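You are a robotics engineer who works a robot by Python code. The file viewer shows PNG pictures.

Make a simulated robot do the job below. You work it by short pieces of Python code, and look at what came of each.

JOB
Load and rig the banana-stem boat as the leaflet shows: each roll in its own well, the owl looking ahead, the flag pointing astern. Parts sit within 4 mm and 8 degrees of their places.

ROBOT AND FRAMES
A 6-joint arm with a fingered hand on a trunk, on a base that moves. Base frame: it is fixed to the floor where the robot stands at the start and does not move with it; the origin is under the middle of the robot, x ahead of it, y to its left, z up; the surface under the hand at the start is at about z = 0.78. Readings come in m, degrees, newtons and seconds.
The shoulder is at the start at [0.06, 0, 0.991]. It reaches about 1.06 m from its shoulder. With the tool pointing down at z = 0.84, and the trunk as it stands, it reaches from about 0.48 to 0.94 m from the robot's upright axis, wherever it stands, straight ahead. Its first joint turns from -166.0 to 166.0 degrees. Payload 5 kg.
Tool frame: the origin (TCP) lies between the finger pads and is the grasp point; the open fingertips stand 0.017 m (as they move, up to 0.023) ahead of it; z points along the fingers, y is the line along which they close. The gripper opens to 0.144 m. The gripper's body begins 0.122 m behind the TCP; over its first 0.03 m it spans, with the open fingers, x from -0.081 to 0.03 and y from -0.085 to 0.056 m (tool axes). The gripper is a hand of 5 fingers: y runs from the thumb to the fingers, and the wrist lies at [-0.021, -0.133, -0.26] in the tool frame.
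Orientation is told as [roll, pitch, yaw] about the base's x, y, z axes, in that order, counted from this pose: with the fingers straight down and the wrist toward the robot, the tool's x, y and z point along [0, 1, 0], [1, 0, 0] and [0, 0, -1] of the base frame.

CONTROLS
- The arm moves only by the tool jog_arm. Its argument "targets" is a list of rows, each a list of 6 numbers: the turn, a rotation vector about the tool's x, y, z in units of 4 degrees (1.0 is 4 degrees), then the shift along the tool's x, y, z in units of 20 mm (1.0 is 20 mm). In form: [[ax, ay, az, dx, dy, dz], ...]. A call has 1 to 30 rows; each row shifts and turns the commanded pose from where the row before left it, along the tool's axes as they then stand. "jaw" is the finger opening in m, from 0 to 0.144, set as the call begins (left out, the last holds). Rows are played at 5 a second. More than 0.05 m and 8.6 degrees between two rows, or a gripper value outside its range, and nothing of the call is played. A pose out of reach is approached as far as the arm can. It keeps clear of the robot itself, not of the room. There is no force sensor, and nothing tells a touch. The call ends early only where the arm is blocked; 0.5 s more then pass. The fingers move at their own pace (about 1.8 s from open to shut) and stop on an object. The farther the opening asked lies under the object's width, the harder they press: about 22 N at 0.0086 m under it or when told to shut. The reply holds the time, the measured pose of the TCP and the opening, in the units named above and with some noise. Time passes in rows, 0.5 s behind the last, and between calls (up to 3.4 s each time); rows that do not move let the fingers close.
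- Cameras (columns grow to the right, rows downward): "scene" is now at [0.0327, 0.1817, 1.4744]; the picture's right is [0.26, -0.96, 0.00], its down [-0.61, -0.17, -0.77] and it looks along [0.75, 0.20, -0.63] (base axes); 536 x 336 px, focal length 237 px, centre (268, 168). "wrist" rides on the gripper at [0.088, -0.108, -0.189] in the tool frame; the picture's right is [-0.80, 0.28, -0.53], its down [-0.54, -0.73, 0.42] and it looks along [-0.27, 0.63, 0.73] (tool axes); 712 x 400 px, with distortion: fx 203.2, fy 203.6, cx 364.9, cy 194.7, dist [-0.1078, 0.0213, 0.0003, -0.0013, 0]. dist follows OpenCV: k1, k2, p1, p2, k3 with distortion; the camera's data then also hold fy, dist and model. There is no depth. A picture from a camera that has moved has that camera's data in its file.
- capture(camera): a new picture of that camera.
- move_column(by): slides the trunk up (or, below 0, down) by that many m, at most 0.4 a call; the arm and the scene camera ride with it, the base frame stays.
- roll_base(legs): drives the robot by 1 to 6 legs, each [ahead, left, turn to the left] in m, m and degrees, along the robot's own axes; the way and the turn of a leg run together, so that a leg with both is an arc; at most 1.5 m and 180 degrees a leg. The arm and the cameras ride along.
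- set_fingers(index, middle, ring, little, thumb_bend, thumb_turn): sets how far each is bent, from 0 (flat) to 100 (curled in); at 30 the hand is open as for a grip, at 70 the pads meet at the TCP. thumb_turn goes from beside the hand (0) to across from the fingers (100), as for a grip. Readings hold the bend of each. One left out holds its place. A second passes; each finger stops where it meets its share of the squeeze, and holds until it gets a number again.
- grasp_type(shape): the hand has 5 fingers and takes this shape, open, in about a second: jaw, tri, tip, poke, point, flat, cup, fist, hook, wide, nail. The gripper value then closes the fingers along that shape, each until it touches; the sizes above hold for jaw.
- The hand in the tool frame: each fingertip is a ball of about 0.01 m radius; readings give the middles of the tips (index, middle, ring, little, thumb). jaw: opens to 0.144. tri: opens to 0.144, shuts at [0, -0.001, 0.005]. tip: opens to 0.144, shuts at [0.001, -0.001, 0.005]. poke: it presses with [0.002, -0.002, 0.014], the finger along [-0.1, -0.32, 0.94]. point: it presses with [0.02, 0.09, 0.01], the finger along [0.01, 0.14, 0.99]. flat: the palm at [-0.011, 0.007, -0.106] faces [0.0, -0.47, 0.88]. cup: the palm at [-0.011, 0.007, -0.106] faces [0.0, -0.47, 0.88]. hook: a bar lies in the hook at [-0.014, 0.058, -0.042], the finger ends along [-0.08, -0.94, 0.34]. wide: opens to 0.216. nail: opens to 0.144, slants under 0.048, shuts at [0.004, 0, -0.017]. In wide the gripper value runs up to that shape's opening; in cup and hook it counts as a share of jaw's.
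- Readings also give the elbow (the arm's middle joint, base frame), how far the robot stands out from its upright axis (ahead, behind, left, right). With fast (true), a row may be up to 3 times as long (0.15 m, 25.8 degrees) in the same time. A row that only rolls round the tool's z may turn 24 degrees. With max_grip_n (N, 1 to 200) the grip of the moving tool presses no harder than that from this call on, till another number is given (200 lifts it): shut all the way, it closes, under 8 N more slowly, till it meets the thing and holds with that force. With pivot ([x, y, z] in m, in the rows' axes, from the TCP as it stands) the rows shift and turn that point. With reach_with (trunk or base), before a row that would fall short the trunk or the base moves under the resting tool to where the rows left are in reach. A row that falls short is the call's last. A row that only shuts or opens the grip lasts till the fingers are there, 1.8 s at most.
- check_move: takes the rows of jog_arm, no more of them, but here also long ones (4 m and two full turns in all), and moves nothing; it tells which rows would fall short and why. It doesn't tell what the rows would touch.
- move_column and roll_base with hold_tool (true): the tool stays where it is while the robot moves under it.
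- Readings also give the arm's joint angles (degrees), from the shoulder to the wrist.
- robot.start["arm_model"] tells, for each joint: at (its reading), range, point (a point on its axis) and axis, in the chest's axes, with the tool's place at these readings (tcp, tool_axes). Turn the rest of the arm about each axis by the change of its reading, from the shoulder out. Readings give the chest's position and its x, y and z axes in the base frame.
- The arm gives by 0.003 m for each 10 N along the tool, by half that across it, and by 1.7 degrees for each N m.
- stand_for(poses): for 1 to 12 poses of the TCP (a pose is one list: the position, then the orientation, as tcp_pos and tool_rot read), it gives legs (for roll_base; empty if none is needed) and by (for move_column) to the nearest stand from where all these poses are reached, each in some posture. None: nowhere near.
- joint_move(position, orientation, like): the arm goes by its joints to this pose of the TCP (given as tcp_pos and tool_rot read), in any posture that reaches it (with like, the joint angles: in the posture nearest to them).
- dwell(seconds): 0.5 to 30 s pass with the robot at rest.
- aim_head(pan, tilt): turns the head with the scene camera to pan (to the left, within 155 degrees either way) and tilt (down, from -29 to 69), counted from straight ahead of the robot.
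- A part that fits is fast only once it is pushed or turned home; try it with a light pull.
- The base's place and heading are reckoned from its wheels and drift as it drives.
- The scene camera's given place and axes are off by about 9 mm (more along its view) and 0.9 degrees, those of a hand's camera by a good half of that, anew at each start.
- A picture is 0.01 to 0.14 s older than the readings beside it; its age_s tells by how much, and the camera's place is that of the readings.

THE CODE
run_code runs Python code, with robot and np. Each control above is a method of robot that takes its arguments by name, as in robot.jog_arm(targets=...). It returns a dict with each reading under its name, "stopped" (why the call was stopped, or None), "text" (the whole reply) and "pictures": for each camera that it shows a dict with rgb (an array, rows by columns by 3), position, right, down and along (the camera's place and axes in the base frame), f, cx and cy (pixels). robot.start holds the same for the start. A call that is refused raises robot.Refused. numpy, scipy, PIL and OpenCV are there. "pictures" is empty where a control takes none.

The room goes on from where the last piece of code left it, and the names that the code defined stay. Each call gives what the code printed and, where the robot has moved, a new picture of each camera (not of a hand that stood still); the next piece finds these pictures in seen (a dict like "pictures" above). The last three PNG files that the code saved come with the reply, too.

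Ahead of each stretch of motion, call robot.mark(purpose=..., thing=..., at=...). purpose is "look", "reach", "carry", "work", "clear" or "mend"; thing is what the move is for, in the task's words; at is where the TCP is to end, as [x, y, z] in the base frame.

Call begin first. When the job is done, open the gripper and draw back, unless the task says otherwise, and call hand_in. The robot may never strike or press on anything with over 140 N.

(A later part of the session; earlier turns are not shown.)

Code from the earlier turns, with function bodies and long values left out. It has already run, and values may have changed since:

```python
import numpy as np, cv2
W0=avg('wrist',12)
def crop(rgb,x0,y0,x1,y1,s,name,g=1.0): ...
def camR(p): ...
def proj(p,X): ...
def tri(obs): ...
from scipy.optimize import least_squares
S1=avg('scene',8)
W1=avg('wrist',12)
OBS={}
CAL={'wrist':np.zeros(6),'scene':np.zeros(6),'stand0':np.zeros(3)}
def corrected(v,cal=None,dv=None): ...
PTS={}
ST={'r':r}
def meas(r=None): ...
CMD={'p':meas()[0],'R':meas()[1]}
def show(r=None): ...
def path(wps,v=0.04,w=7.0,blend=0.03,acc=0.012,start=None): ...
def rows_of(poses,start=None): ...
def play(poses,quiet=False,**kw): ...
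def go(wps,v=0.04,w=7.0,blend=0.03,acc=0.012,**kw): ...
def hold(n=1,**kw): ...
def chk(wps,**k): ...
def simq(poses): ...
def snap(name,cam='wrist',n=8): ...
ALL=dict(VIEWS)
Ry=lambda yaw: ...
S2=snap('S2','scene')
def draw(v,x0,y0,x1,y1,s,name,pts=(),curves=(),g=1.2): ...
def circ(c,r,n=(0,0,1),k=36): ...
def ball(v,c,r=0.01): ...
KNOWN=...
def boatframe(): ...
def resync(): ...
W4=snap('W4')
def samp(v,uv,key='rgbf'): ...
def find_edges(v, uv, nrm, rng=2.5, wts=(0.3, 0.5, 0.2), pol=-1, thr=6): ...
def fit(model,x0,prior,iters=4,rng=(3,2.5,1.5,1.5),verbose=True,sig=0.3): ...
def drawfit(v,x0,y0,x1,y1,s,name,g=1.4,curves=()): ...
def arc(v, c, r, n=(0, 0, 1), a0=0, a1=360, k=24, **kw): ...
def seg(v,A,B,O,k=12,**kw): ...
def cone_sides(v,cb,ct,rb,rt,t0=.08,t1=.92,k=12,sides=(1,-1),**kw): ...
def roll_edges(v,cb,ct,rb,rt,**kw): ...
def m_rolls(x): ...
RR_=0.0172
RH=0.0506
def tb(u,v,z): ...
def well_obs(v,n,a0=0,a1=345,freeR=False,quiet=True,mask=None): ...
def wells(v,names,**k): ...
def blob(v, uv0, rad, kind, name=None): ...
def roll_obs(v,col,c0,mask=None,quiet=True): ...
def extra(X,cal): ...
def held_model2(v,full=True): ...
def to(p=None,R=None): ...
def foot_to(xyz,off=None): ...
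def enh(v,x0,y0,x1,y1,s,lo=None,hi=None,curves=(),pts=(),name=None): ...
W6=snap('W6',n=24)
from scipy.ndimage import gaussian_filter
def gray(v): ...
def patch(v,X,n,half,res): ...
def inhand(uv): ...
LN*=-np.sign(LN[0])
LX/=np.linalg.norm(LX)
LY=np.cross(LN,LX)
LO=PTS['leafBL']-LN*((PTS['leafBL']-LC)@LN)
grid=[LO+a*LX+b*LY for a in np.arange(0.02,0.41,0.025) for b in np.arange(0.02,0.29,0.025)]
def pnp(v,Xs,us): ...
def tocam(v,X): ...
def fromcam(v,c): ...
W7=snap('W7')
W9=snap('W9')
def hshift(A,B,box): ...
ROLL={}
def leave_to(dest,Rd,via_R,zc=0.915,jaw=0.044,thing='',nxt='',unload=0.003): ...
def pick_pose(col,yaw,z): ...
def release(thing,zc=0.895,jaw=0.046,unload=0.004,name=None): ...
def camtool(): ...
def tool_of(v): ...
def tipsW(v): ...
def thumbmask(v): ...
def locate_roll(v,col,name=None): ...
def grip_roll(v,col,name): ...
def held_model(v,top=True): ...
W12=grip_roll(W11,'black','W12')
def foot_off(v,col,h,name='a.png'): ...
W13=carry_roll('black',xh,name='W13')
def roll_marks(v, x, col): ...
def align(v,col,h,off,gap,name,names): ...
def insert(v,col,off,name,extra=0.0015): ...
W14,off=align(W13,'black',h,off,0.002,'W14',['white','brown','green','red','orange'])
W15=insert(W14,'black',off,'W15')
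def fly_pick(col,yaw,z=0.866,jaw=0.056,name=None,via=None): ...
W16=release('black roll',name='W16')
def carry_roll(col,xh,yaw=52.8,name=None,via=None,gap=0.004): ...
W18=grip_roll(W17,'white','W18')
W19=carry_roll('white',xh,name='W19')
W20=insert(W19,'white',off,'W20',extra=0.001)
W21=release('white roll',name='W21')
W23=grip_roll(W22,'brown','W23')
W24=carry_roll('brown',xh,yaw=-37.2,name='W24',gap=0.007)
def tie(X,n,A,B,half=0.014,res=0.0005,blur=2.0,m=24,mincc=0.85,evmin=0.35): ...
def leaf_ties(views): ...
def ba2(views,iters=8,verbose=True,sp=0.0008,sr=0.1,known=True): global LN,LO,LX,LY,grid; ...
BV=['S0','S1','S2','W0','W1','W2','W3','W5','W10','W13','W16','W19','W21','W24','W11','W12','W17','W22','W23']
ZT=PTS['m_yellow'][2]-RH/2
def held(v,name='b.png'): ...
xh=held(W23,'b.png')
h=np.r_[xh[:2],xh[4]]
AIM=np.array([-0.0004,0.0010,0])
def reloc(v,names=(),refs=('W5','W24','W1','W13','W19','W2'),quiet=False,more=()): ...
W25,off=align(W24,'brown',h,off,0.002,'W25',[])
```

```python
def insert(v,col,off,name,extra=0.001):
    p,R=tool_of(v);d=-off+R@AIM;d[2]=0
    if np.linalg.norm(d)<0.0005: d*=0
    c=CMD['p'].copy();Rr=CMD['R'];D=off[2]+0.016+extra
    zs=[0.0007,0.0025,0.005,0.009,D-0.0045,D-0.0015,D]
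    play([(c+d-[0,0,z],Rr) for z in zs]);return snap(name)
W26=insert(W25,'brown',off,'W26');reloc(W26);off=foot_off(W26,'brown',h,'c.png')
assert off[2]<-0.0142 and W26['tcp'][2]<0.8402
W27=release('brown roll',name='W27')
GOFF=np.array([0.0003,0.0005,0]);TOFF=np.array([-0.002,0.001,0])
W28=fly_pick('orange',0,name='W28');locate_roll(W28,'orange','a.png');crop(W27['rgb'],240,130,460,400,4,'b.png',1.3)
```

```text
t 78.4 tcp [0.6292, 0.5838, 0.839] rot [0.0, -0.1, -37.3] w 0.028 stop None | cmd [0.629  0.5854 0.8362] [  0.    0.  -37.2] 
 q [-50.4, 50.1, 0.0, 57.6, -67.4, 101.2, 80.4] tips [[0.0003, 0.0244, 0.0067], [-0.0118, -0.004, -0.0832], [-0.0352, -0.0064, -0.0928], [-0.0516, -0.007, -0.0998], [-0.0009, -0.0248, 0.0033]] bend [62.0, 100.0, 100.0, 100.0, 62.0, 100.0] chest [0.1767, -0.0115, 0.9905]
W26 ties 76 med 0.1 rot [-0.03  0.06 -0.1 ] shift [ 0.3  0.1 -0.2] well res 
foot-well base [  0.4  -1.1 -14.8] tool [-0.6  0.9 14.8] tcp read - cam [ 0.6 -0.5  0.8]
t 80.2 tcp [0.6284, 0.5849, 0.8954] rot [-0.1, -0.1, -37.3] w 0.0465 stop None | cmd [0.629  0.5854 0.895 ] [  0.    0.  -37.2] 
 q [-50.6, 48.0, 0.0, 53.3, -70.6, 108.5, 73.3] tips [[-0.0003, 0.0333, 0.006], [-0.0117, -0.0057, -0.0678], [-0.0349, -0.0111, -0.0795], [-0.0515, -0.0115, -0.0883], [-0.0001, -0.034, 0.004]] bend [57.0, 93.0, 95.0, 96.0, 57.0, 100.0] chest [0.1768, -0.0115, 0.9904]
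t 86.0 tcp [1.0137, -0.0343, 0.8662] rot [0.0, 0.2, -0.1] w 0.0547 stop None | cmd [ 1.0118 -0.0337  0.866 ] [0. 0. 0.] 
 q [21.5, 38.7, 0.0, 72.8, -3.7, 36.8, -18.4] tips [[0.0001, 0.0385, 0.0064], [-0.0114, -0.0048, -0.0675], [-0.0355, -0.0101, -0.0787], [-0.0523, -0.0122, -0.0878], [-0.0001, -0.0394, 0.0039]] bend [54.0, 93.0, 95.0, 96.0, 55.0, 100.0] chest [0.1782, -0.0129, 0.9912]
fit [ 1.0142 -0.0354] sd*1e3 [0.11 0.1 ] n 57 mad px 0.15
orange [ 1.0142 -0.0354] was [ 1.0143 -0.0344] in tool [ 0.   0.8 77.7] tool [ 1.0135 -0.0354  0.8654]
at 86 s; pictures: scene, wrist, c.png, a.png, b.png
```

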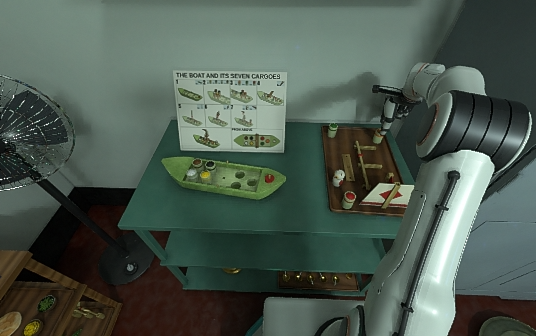

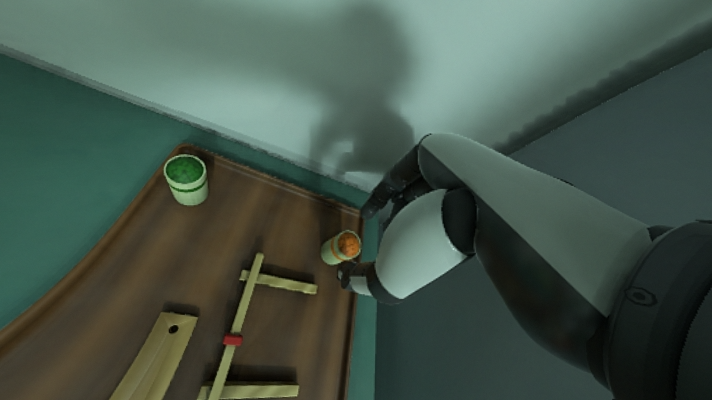

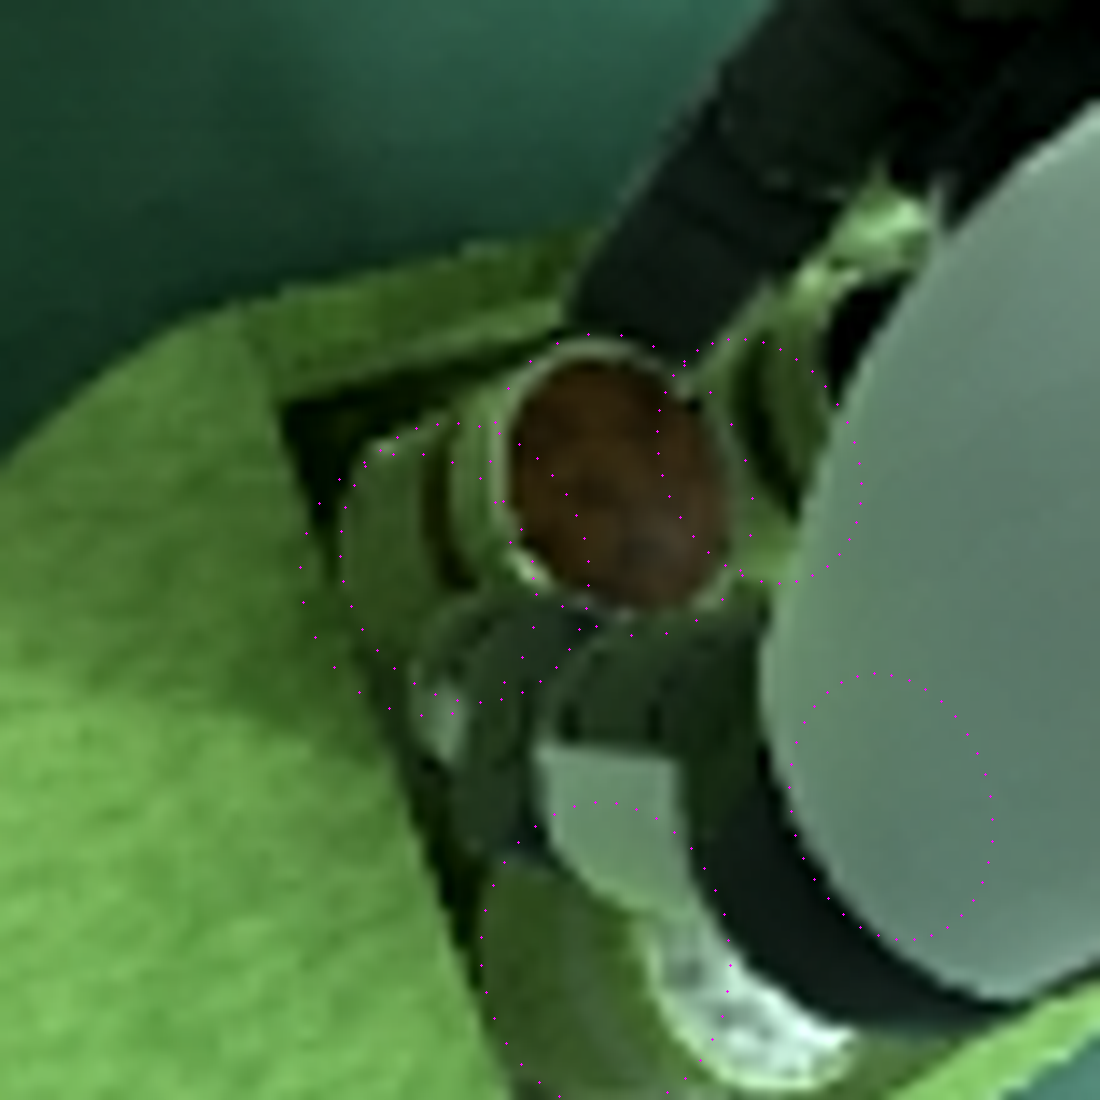

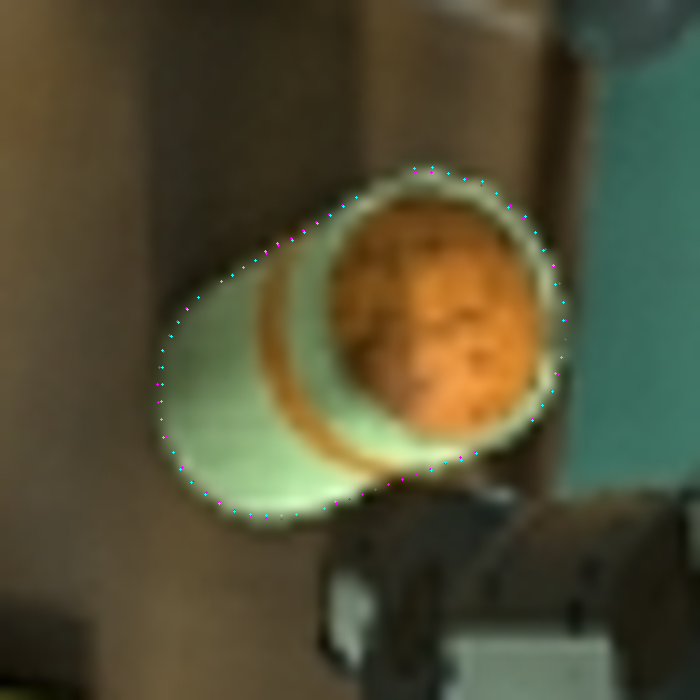

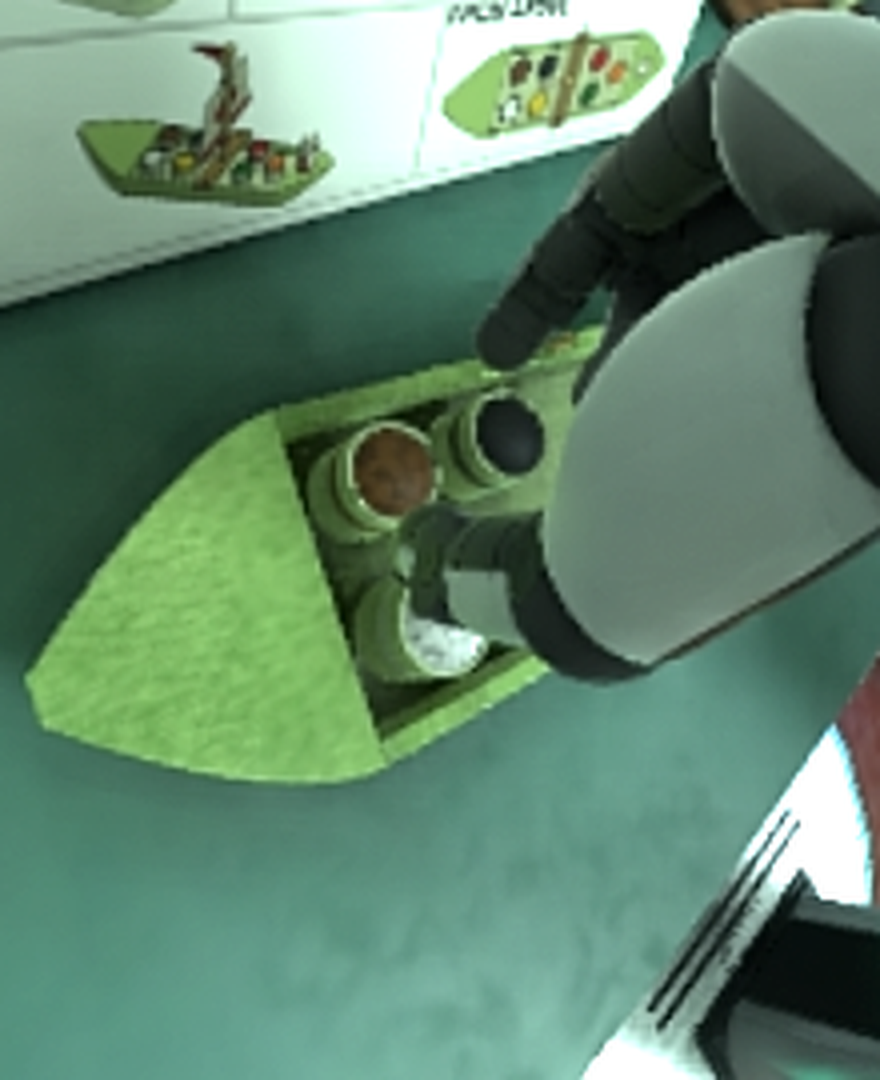

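```python
W29=grip_roll(W28,'orange','W29');xh=held(W29);h=np.r_[xh[:2],xh[4]]
assert 0.022<ST['r']['grip_width']<0.036 and abs(xh[0])<0.006
BOFF=np.array([-0.0007,0.0018,-0.0003])
W30=carry_roll('orange',xh,yaw=18,name='W30',via=tb(0.78,0.0,0.94))
reloc(W30,['green','red']);off=foot_off(W30,'orange',h)
crop(W30['rgb'],0,0,712,400,2,'c.png')
```

```text
fit [ 1.0142 -0.0354] sd*1e3 [0.11 0.1 ] n 57 mad px 0.15
orange [ 1.0142 -0.0354] was [ 1.0143 -0.0344] in tool [ 0.   0.8 77.7] tool [ 1.0135 -0.0354  0.8654]
delta [ 0.0002 -0.0003 -0.0273]
t 87.0 tcp [1.0133, -0.0356, 0.8393] rot [0.0, 0.2, -0.2] w 0.0547 stop None | cmd [ 1.0121 -0.034   0.8387] [0. 0. 0.] 
 q [21.6, 40.3, 0.0, 74.3, -2.1, 33.3, -18.2] tips [[0.0001, 0.0385, 0.0064], [-0.0114, -0.0048, -0.0675], [-0.0355, -0.0101, -0.0787], [-0.0523, -0.0122, -0.0878], [-0.0001, -0.0394, 0.0039]] bend [54.0, 93.0, 95.0, 96.0, 55.0, 100.0] chest [0.1783, -0.0129, 0.9913]
t 88.9 tcp [1.0133, -0.0355, 0.8394] rot [0.0, 0.2, -0.1] w 0.0308 stop None | cmd [ 1.0121 -0.034   0.8387] [0. 0. 0.] 
 q [21.5, 40.2, 0.0, 74.3, -2.2, 33.3, -18.1] tips [[0.0005, 0.0237, 0.0053], [-0.0117, -0.0048, -0.0774], [-0.0356, -0.0093, -0.0868], [-0.0513, -0.0097, -0.0953], [0.0001, -0.0264, 0.0036]] bend [62.0, 97.0, 99.0, 100.0, 61.0, 100.0] chest [0.1783, -0.0129, 0.9912]
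fit [-0.0001  0.0017 -0.0002  0.0016  0.0511] sd*1e3 [0.21 0.19 0.21 0.24 0.1 ] n 47 mad px 0.20
t 94.9 tcp [0.6313, 0.3769, 0.8574] rot [-0.2, 0.0, 17.9] w 0.0299 stop None | cmd [0.6291 0.379  0.8578] [ 0.  0. 18.] 
 q [-32.2, 4.7, 0.0, 123.1, -51.9, 30.1, 58.7] tips [[0.0005, 0.0237, 0.0053], [-0.0125, -0.0033, -0.084], [-0.0346, -0.0062, -0.093], [-0.0518, -0.008, -0.0999], [0.0001, -0.0264, 0.0036]] bend [62.0, 100.0, 100.0, 100.0, 62.0, 100.0] chest [0.1777, -0.0123, 0.99]
W30 ties 86 med 0.09 rot [-0.02 -0.02 -0.05] shift [-0.9  1.6 -0.1] well res [[-0.06, 0.03], [0.07, -0.04]]
foot-well base [ 1.6 -1.   3.8] tool [-1.4  1.2 -3.8] tcp read - cam [ 0.9  0.5 -0.4]
at 95 s; pictures: scene, wrist, b.png, a.png, c.png
```

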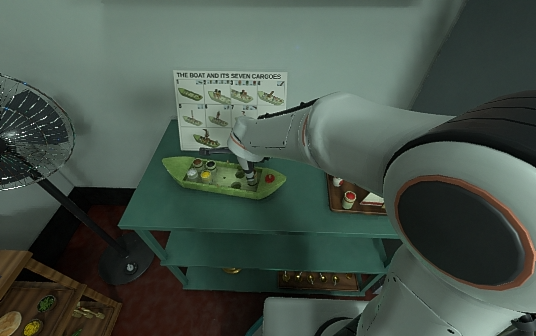

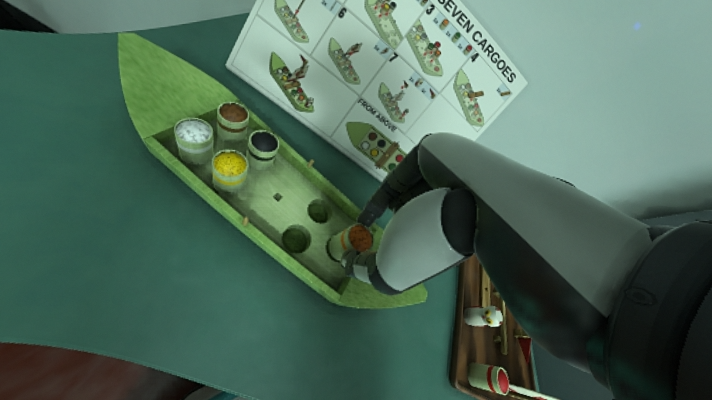

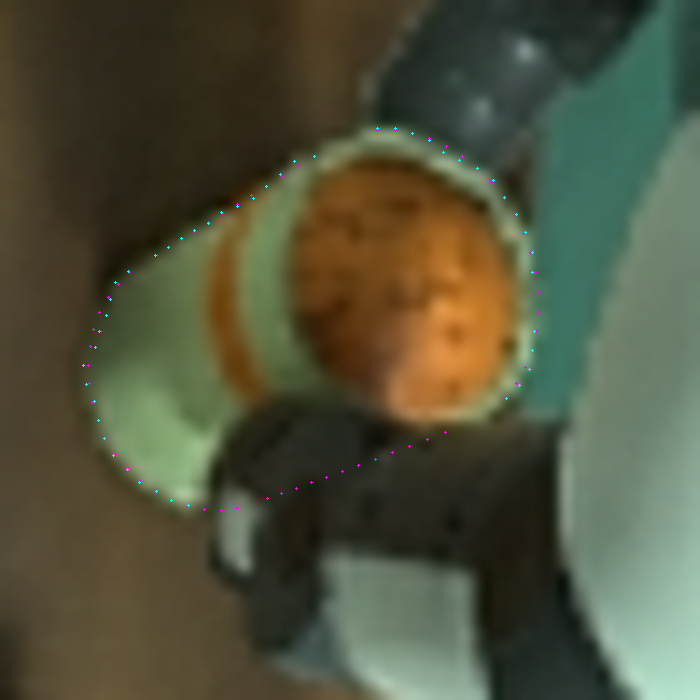

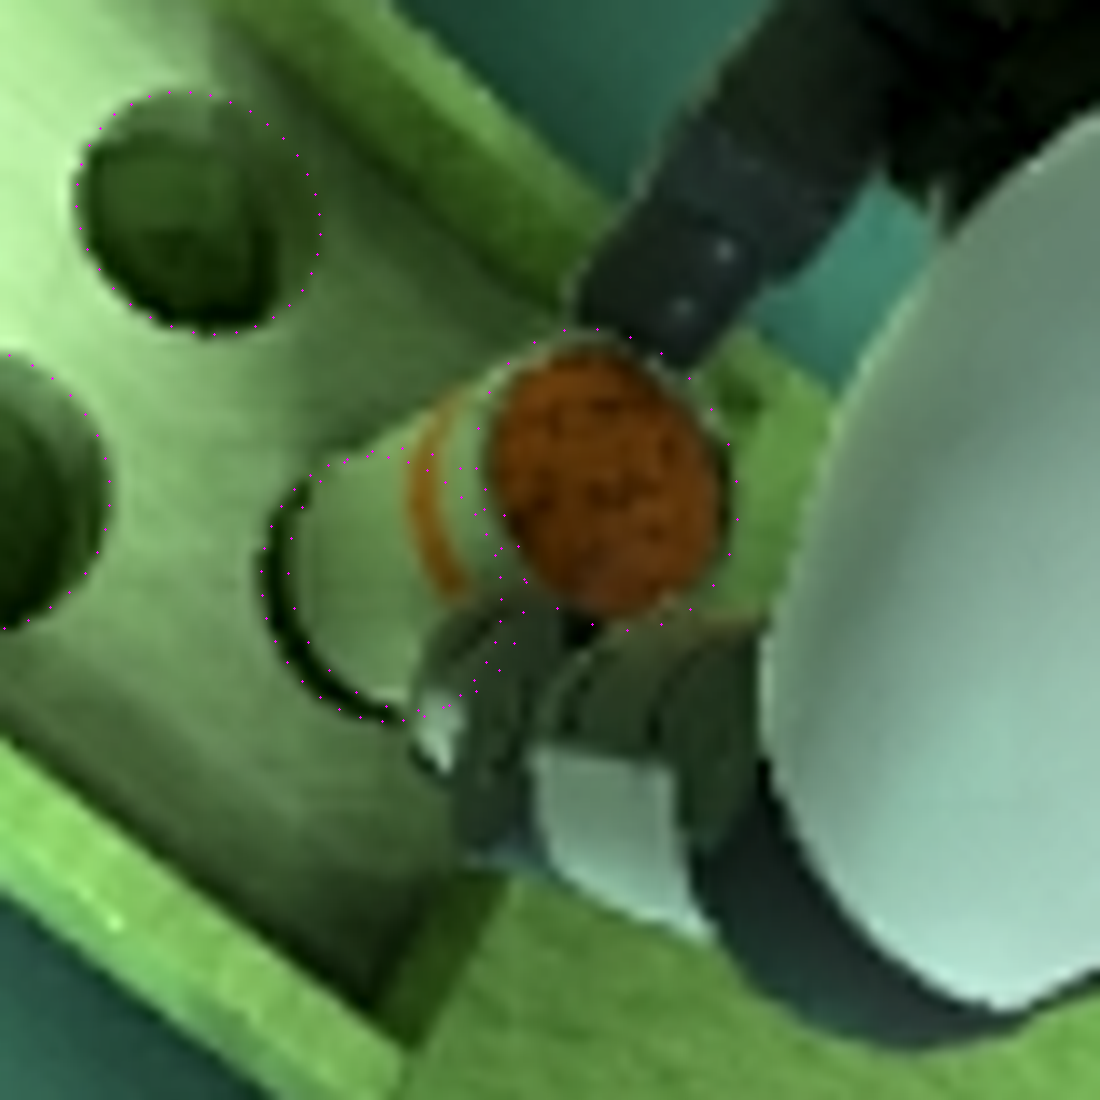

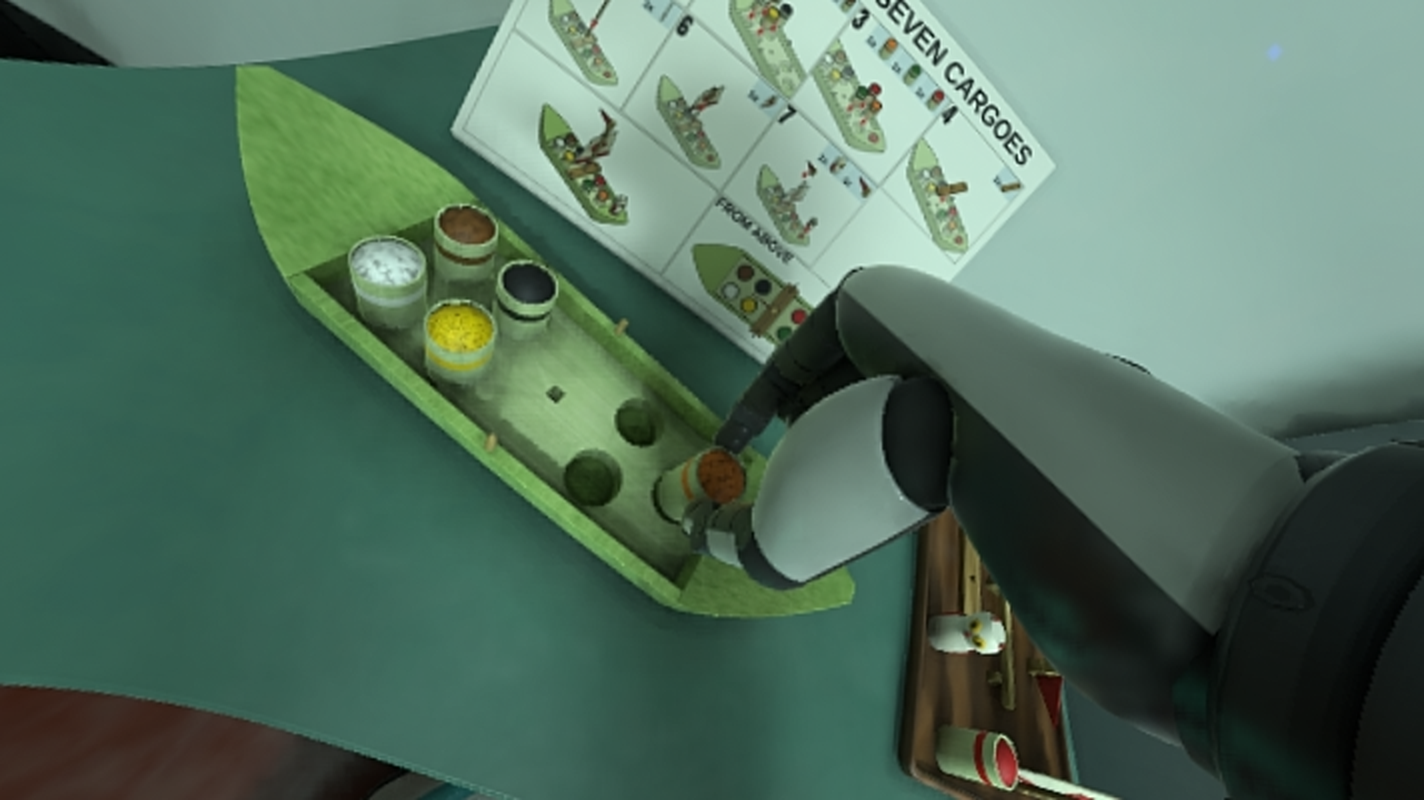

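```python
W31=insert(W30,'orange',off,'W31',extra=0.0005);reloc(W31,['green','red']);off=foot_off(W31,'orange',h,'c.png')
assert off[2]<-0.0142 and W31['tcp'][2]<0.8415
W32=release('orange roll',name='W32')
W33=fly_pick('green',16,name='W33',via=tb(0.79,-0.02,0.92));locate_roll(W33,'green','a.png');crop(W32['rgb'],150,90,560,400,3,'b.png',1.3)
```

```text
t 96.5 tcp [0.6296, 0.3782, 0.8385] rot [-0.2, 0.1, 17.9] w 0.0299 stop None | cmd [0.6285 0.3799 0.8375] [ 0.  0. 18.] 
 q [-32.3, 6.8, 0.0, 123.9, -55.7, 27.9, 64.2] tips [[0.0005, 0.0237, 0.0053], [-0.0125, -0.0033, -0.084], [-0.0346, -0.0062, -0.093], [-0.0518, -0.008, -0.0999], [0.0001, -0.0264, 0.0036]] bend [62.0, 100.0, 100.0, 100.0, 62.0, 100.0] chest [0.1777, -0.0123, 0.99]
W31 ties 81 med 0.08 rot [0.05 0.04 0.  ] shift [-0.4 -0.4  0.8] well res [[-0.02, 0.03], [0.05, -0.01]]
foot-well base [  1.5  -0.4 -16.1] tool [-0.8  1.3 16.1] tcp read - cam [-0.6  1.1  0.6]
t 98.3 tcp [0.6309, 0.377, 0.8953] rot [-0.1, 0.1, 17.9] w 0.0462 stop None | cmd [0.6285 0.3799 0.895 ] [ 0.  0. 18.] 
 q [-32.2, 1.6, 0.0, 120.9, -46.7, 34.9, 50.2] tips [[0.0, 0.0333, 0.0061], [-0.0124, -0.0051, -0.0682], [-0.0346, -0.0094, -0.0783], [-0.0518, -0.0103, -0.0884], [0.0004, -0.035, 0.0036]] bend [57.0, 93.0, 95.0, 96.0, 57.0, 100.0] chest [0.1776, -0.0123, 0.9899]
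t 102.6 tcp [0.9914, 0.1516, 0.8646] rot [0.1, -0.1, 16.2] w 0.0548 stop None | cmd [0.9897 0.1521 0.866 ] [ 0.  0. 16.] 
 q [8.4, 37.4, 0.0, 75.2, 0.7, 35.9, -24.2] tips [[-0.0005, 0.0386, 0.0059], [-0.0123, -0.0045, -0.0665], [-0.0346, -0.0094, -0.0783], [-0.0522, -0.0115, -0.0885], [-0.0002, -0.0398, 0.0042]] bend [54.0, 93.0, 95.0, 96.0, 55.0, 100.0] chest [0.178, -0.0124, 0.9908]
fit [0.9932 0.1514] sd*1e3 [0.13 0.1 ] n 59 mad px 0.25
green [0.9932 0.1514] was [0.9921 0.1515] in tool [ 0.5  0.4 78.1] tool [0.9928 0.1506 0.8658]
at 103 s; pictures: scene, wrist, c.png, a.png, b.png
```

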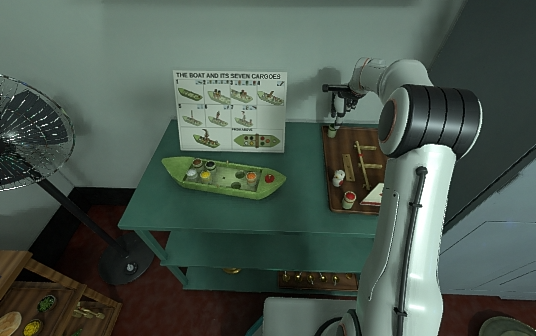

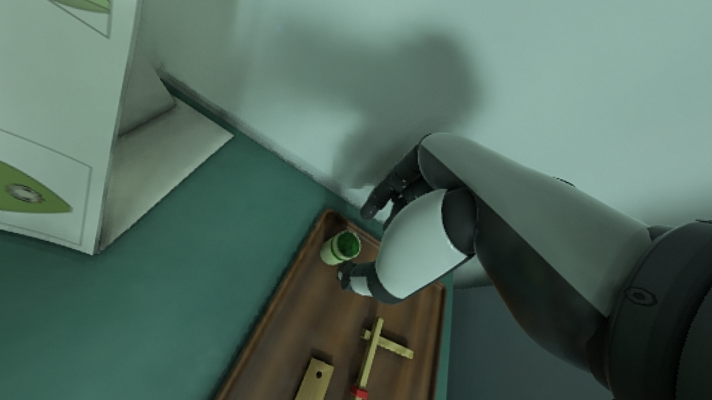

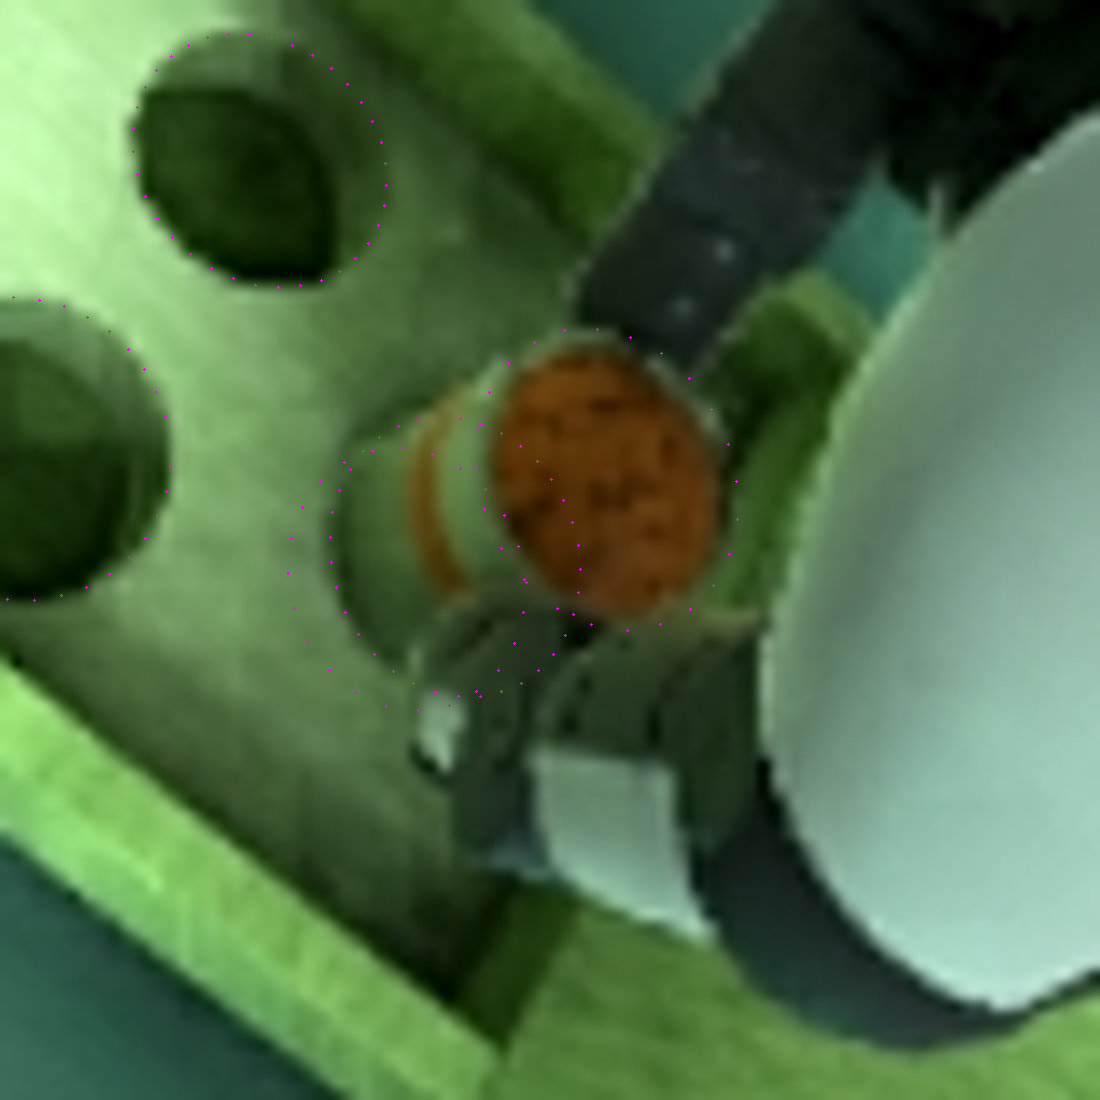

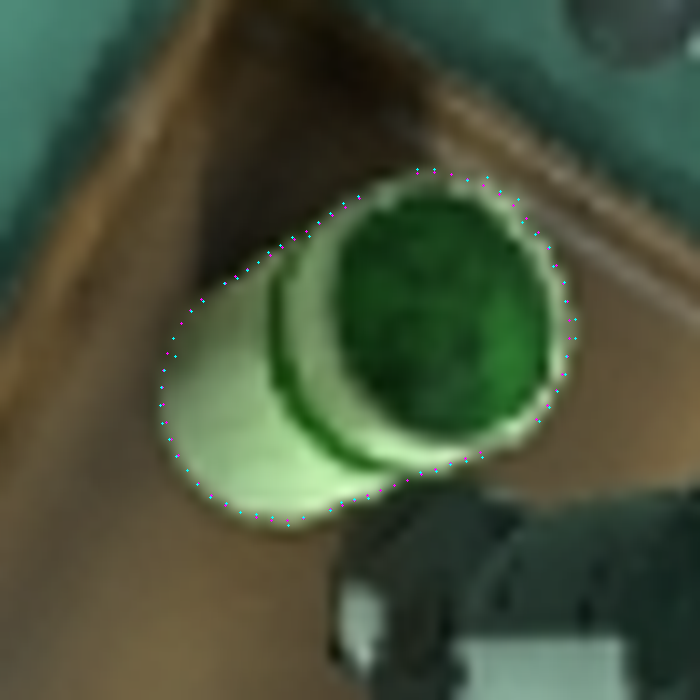

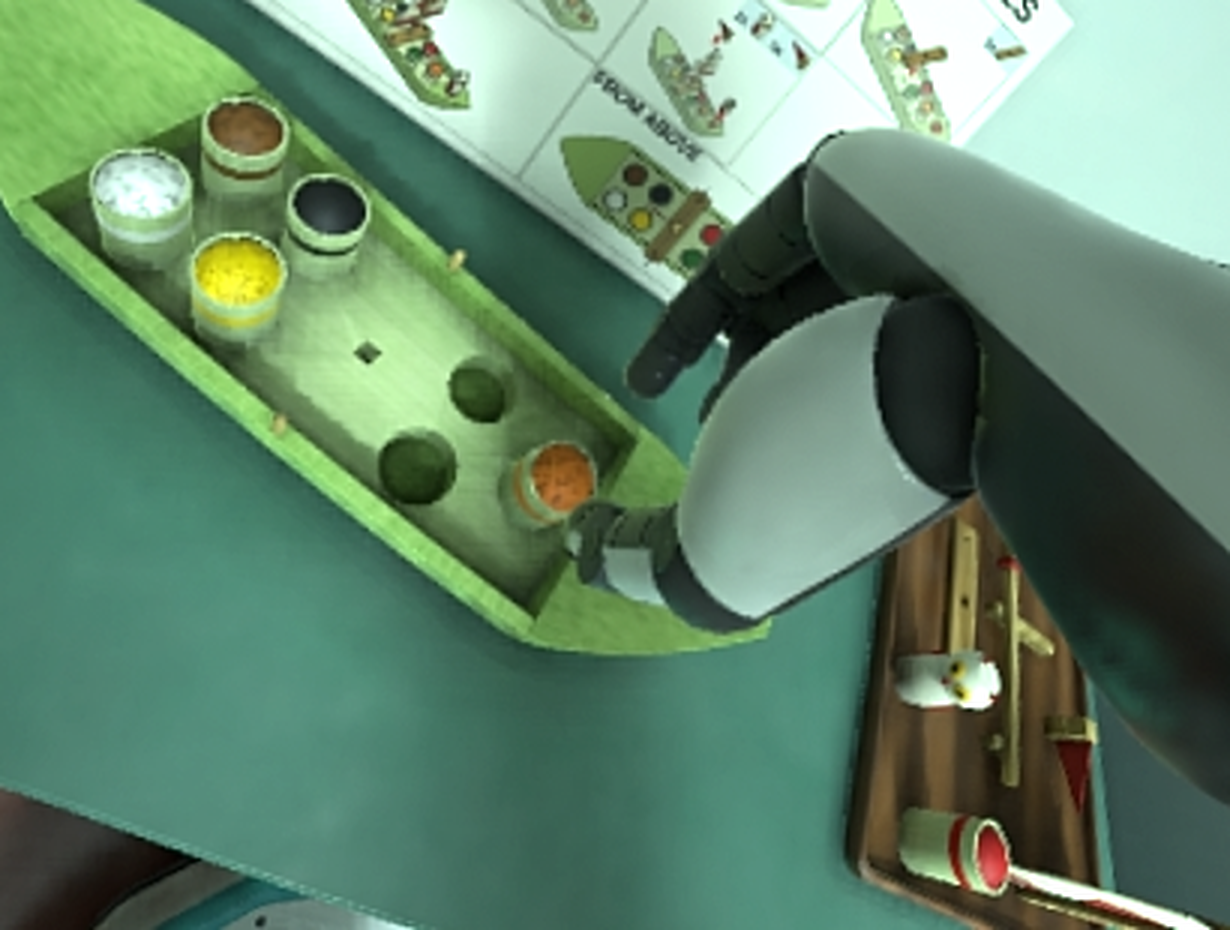

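```python
W34=grip_roll(W33,'green','W34');xh=held(W34);h=np.r_[xh[:2],xh[4]]
assert 0.022<ST['r']['grip_width']<0.036 and abs(xh[0])<0.006
BOFF=np.array([-0.0018,0.0029,-0.0003])
W35=carry_roll('green',xh,yaw=25,name='W35',via=tb(0.76,-0.02,0.94))
reloc(W35,['red']);off=foot_off(W35,'green',h)
```

```text
fit [0.9932 0.1514] sd*1e3 [0.13 0.1 ] n 59 mad px 0.25
green [0.9932 0.1514] was [0.9921 0.1515] in tool [ 0.5  0.4 78.1] tool [0.9928 0.1506 0.8658]
delta [-0.      0.0004 -0.0267]
t 103.6 tcp [0.9895, 0.1513, 0.8394] rot [0.1, -0.1, 16.2] w 0.0548 stop None | cmd [0.9896 0.1525 0.8393] [ 0.  0. 16.] 
 q [8.4, 38.6, 0.0, 77.0, 2.6, 32.4, -24.4] tips [[-0.0005, 0.0386, 0.0059], [-0.0123, -0.0045, -0.0665], [-0.0346, -0.0094, -0.0783], [-0.0522, -0.0115, -0.0885], [-0.0002, -0.0398, 0.0042]] bend [54.0, 93.0, 95.0, 96.0, 55.0, 100.0] chest [0.178, -0.0124, 0.9908]
t 105.3 tcp [0.9895, 0.1513, 0.8393] rot [0.1, -0.1, 16.2] w 0.0286 stop None | cmd [0.9896 0.1525 0.8393] [ 0.  0. 16.] 
 q [8.3, 38.6, 0.0, 77.0, 2.5, 32.4, -24.3] tips [[0.0002, 0.0217, 0.0062], [-0.0127, -0.0043, -0.0734], [-0.0355, -0.0099, -0.0855], [-0.051, -0.0101, -0.0939], [0.0002, -0.0275, 0.0047]] bend [62.0, 96.0, 98.0, 99.0, 60.0, 100.0] chest [0.178, -0.0124, 0.9907]
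fit [ 0.0003 -0.0008  0.0006 -0.001   0.0512] sd*1e3 [0.17 0.2  0.23 0.37 0.1 ] n 48 mad px 0.21
t 111.2 tcp [0.6018, 0.4266, 0.8588] rot [-0.1, 0.0, 24.7] w 0.0286 stop None | cmd [0.5992 0.4272 0.8578] [ 0.  0. 25.] 
 q [-37.4, 6.9, 0.0, 120.7, -50.5, 29.3, 56.5] tips [[0.0002, 0.0217, 0.0062], [-0.0126, -0.0041, -0.0835], [-0.0361, -0.0073, -0.0936], [-0.0523, -0.0085, -0.1002], [0.0002, -0.0275, 0.0047]] bend [62.0, 100.0, 100.0, 100.0, 60.0, 100.0] chest [0.1763, -0.0105, 0.9918]
W35 ties 87 med 0.08 rot [ 0.07 -0.07 -0.02] shift [-1.1 -0.7  0.9] well res [[0.29, -1.52]]
foot-well base [2.  1.  2.8] tool [ 0.   2.2 -2.8] tcp read - cam [-0.1  1.3  1.9]
at 111 s; pictures: scene, wrist, b.png, a.png
```

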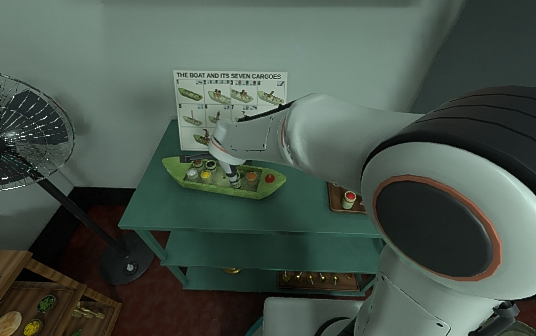

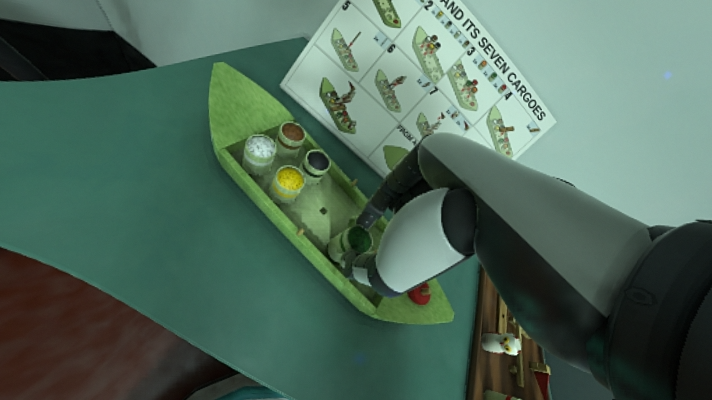

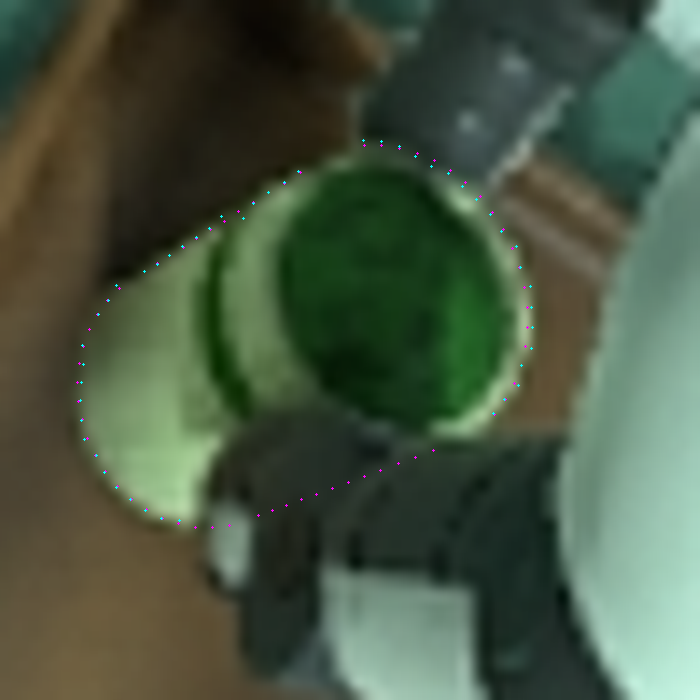

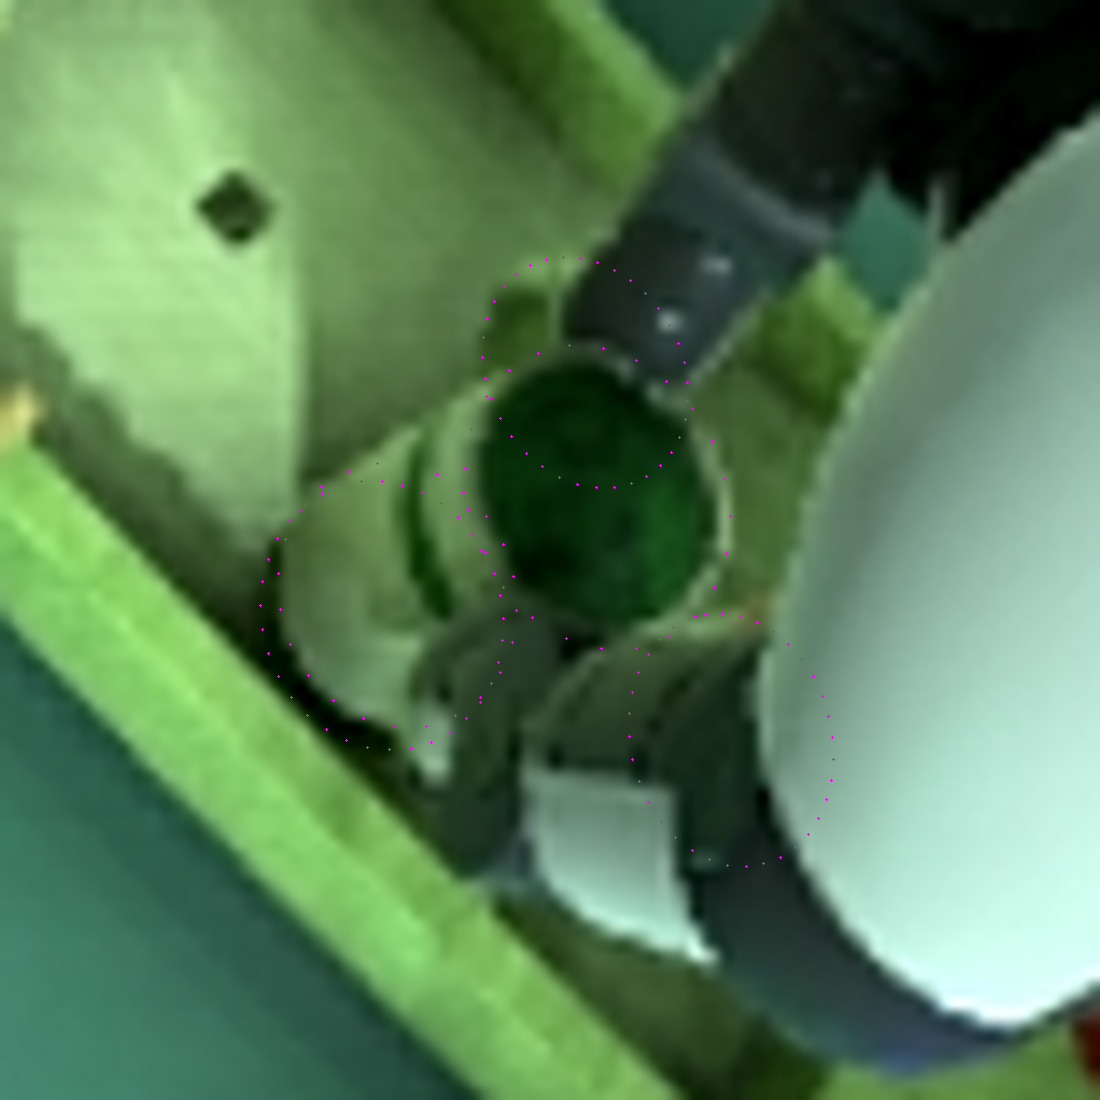

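```python
OBS['w_red'].pop('W35',None)
BO,BR=boatframe()
def sq(v,c,ax,ay,hx,hy,k=5,f=0.55,**kw):
    out=[]
    for a,b,ha,hb in ((ax,ay,hx,hy),(ay,ax,hy,hx)):
        for s in (1,-1): out.append(seg(v,c+s*ha*a-f*hb*b,c+s*ha*a+f*hb*b,s*a,k,**kw))
    return out
DK=dict(wts=(.3,.6,.1),pol=1,thr=5)
def hole_obs(v,free=False):
    z=PTS['hole'][2]
    x=fit(lambda x:sq(v,np.r_[x[:2],z],BR[:,0],BR[:,1],x[2],x[2],o=DK),np.r_[PTS['hole'][:2],0.004],[.003,.003,.002 if free else .0003],rng=(2,1.5,1.2,1.2),verbose=free)
    OBS['hole'][v['name']]=tuple(proj(v,np.r_[x[:2],z])[0]);return (PTS['hole'],np.array(OBS['hole'][v['name']]),3.0)
reloc(W32,['green','red'])
for v in (W1,W13,W16,W19,W21,W30,W32): hole_obs(v,True)
BV+=['W30','W32'];leaf_ties(['S1','W0','W1','W2','W3','W5','W10','W13','W16','W19','W21','W24','W30','W32']);ba2(BV,verbose=False);print(CAL,PTS['hole']);BO,BR=boatframe();ZT=PTS['m_yellow'][2]-RH/2
for n in PTS:
    if n[:2]=='w_' or n in('gPA','gPF','gSF','dowP','dowS','peg','disc'): print(n,((PTS[n]-BO)@BR*1e3).round(1),end='; ')
reloc(W35,more=[hole_obs(W35)]);xh=held(W34,None);h=np.r_[xh[:2],xh[4]];off=foot_off(W35,'green',h)
```

```text
W32 ties 100 med 0.09 rot [-0.02 -0.05 -0.01] shift [-0.3  0.3  0.7] well res [[-0.08, 0.05], [0.06, -0.1]]
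fit [0.6171 0.4789 0.0042] sd*1e3 [0.18 0.19 0.13] n 20 mad px 0.09
fit [0.6171 0.479  0.0045] sd*1e3 [0.14 0.12 0.09] n 20 mad px 0.07
fit [0.6172 0.479  0.0044] sd*1e3 [0.15 0.14 0.1 ] n 20 mad px 0.11
fit [0.6172 0.4791 0.0044] sd*1e3 [0.17 0.13 0.1 ] n 20 mad px 0.10
fit [0.6173 0.4792 0.0045] sd*1e3 [0.17 0.14 0.11] n 20 mad px 0.04
fit [0.6171 0.4788 0.0045] sd*1e3 [0.14 0.13 0.09] n 20 mad px 0.07
fit [0.6172 0.4787 0.0045] sd*1e3 [0.15 0.14 0.1 ] n 20 mad px 0.06
{'wrist': array([-0.0024,  0.0009, -0.0021,  0.0039,  0.0011,  0.0044]), 'scene': array([ 0.0009, -0.0034, -0.0017, -0.0107,  0.003 ,  0.0076]), 'stand0': array([ 0.0031, -0.0008,  0.0017])} [0.6171 0.4789 0.803 ]
w_red [52.  24.7  0.1]; w_green [ 52.  -25.1   0. ]; w_orange [102.  -0.  -0.]; w_black [-51.8  24.7   0. ]; w_yellow [-52.4 -25.    0.1]; w_brown [-101.9   24.7    0. ]; disc [165.2   0.6  35.2]; w_white [-101.9  -25.1    0.1]; gPA [-130.4   52.7   15.3]; gPF [129.5  50.9  16. ]; gSF [129.4 -52.8  17. ]; dowP [ 1.  54.2 31.4]; dowS [ -0.1 -55.8  30. ]; peg [164.9   1.6  48.5]; W35 ties 101 med 0.08 rot [ 0.08 -0.08 -0.05] shift [-0.9 -0.6  0.7] well res 
fit [ 0.0004 -0.001   0.0008 -0.0012  0.0509] sd*1e3 [0.17 0.2  0.23 0.37 0.1 ] n 48 mad px 0.21
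foot-well base [2.1 1.2 2.7] tool [ 0.2  2.4 -2.7] tcp read - cam [-0.2  1.2  2.1]
at 111 s; pictures: a.png
```

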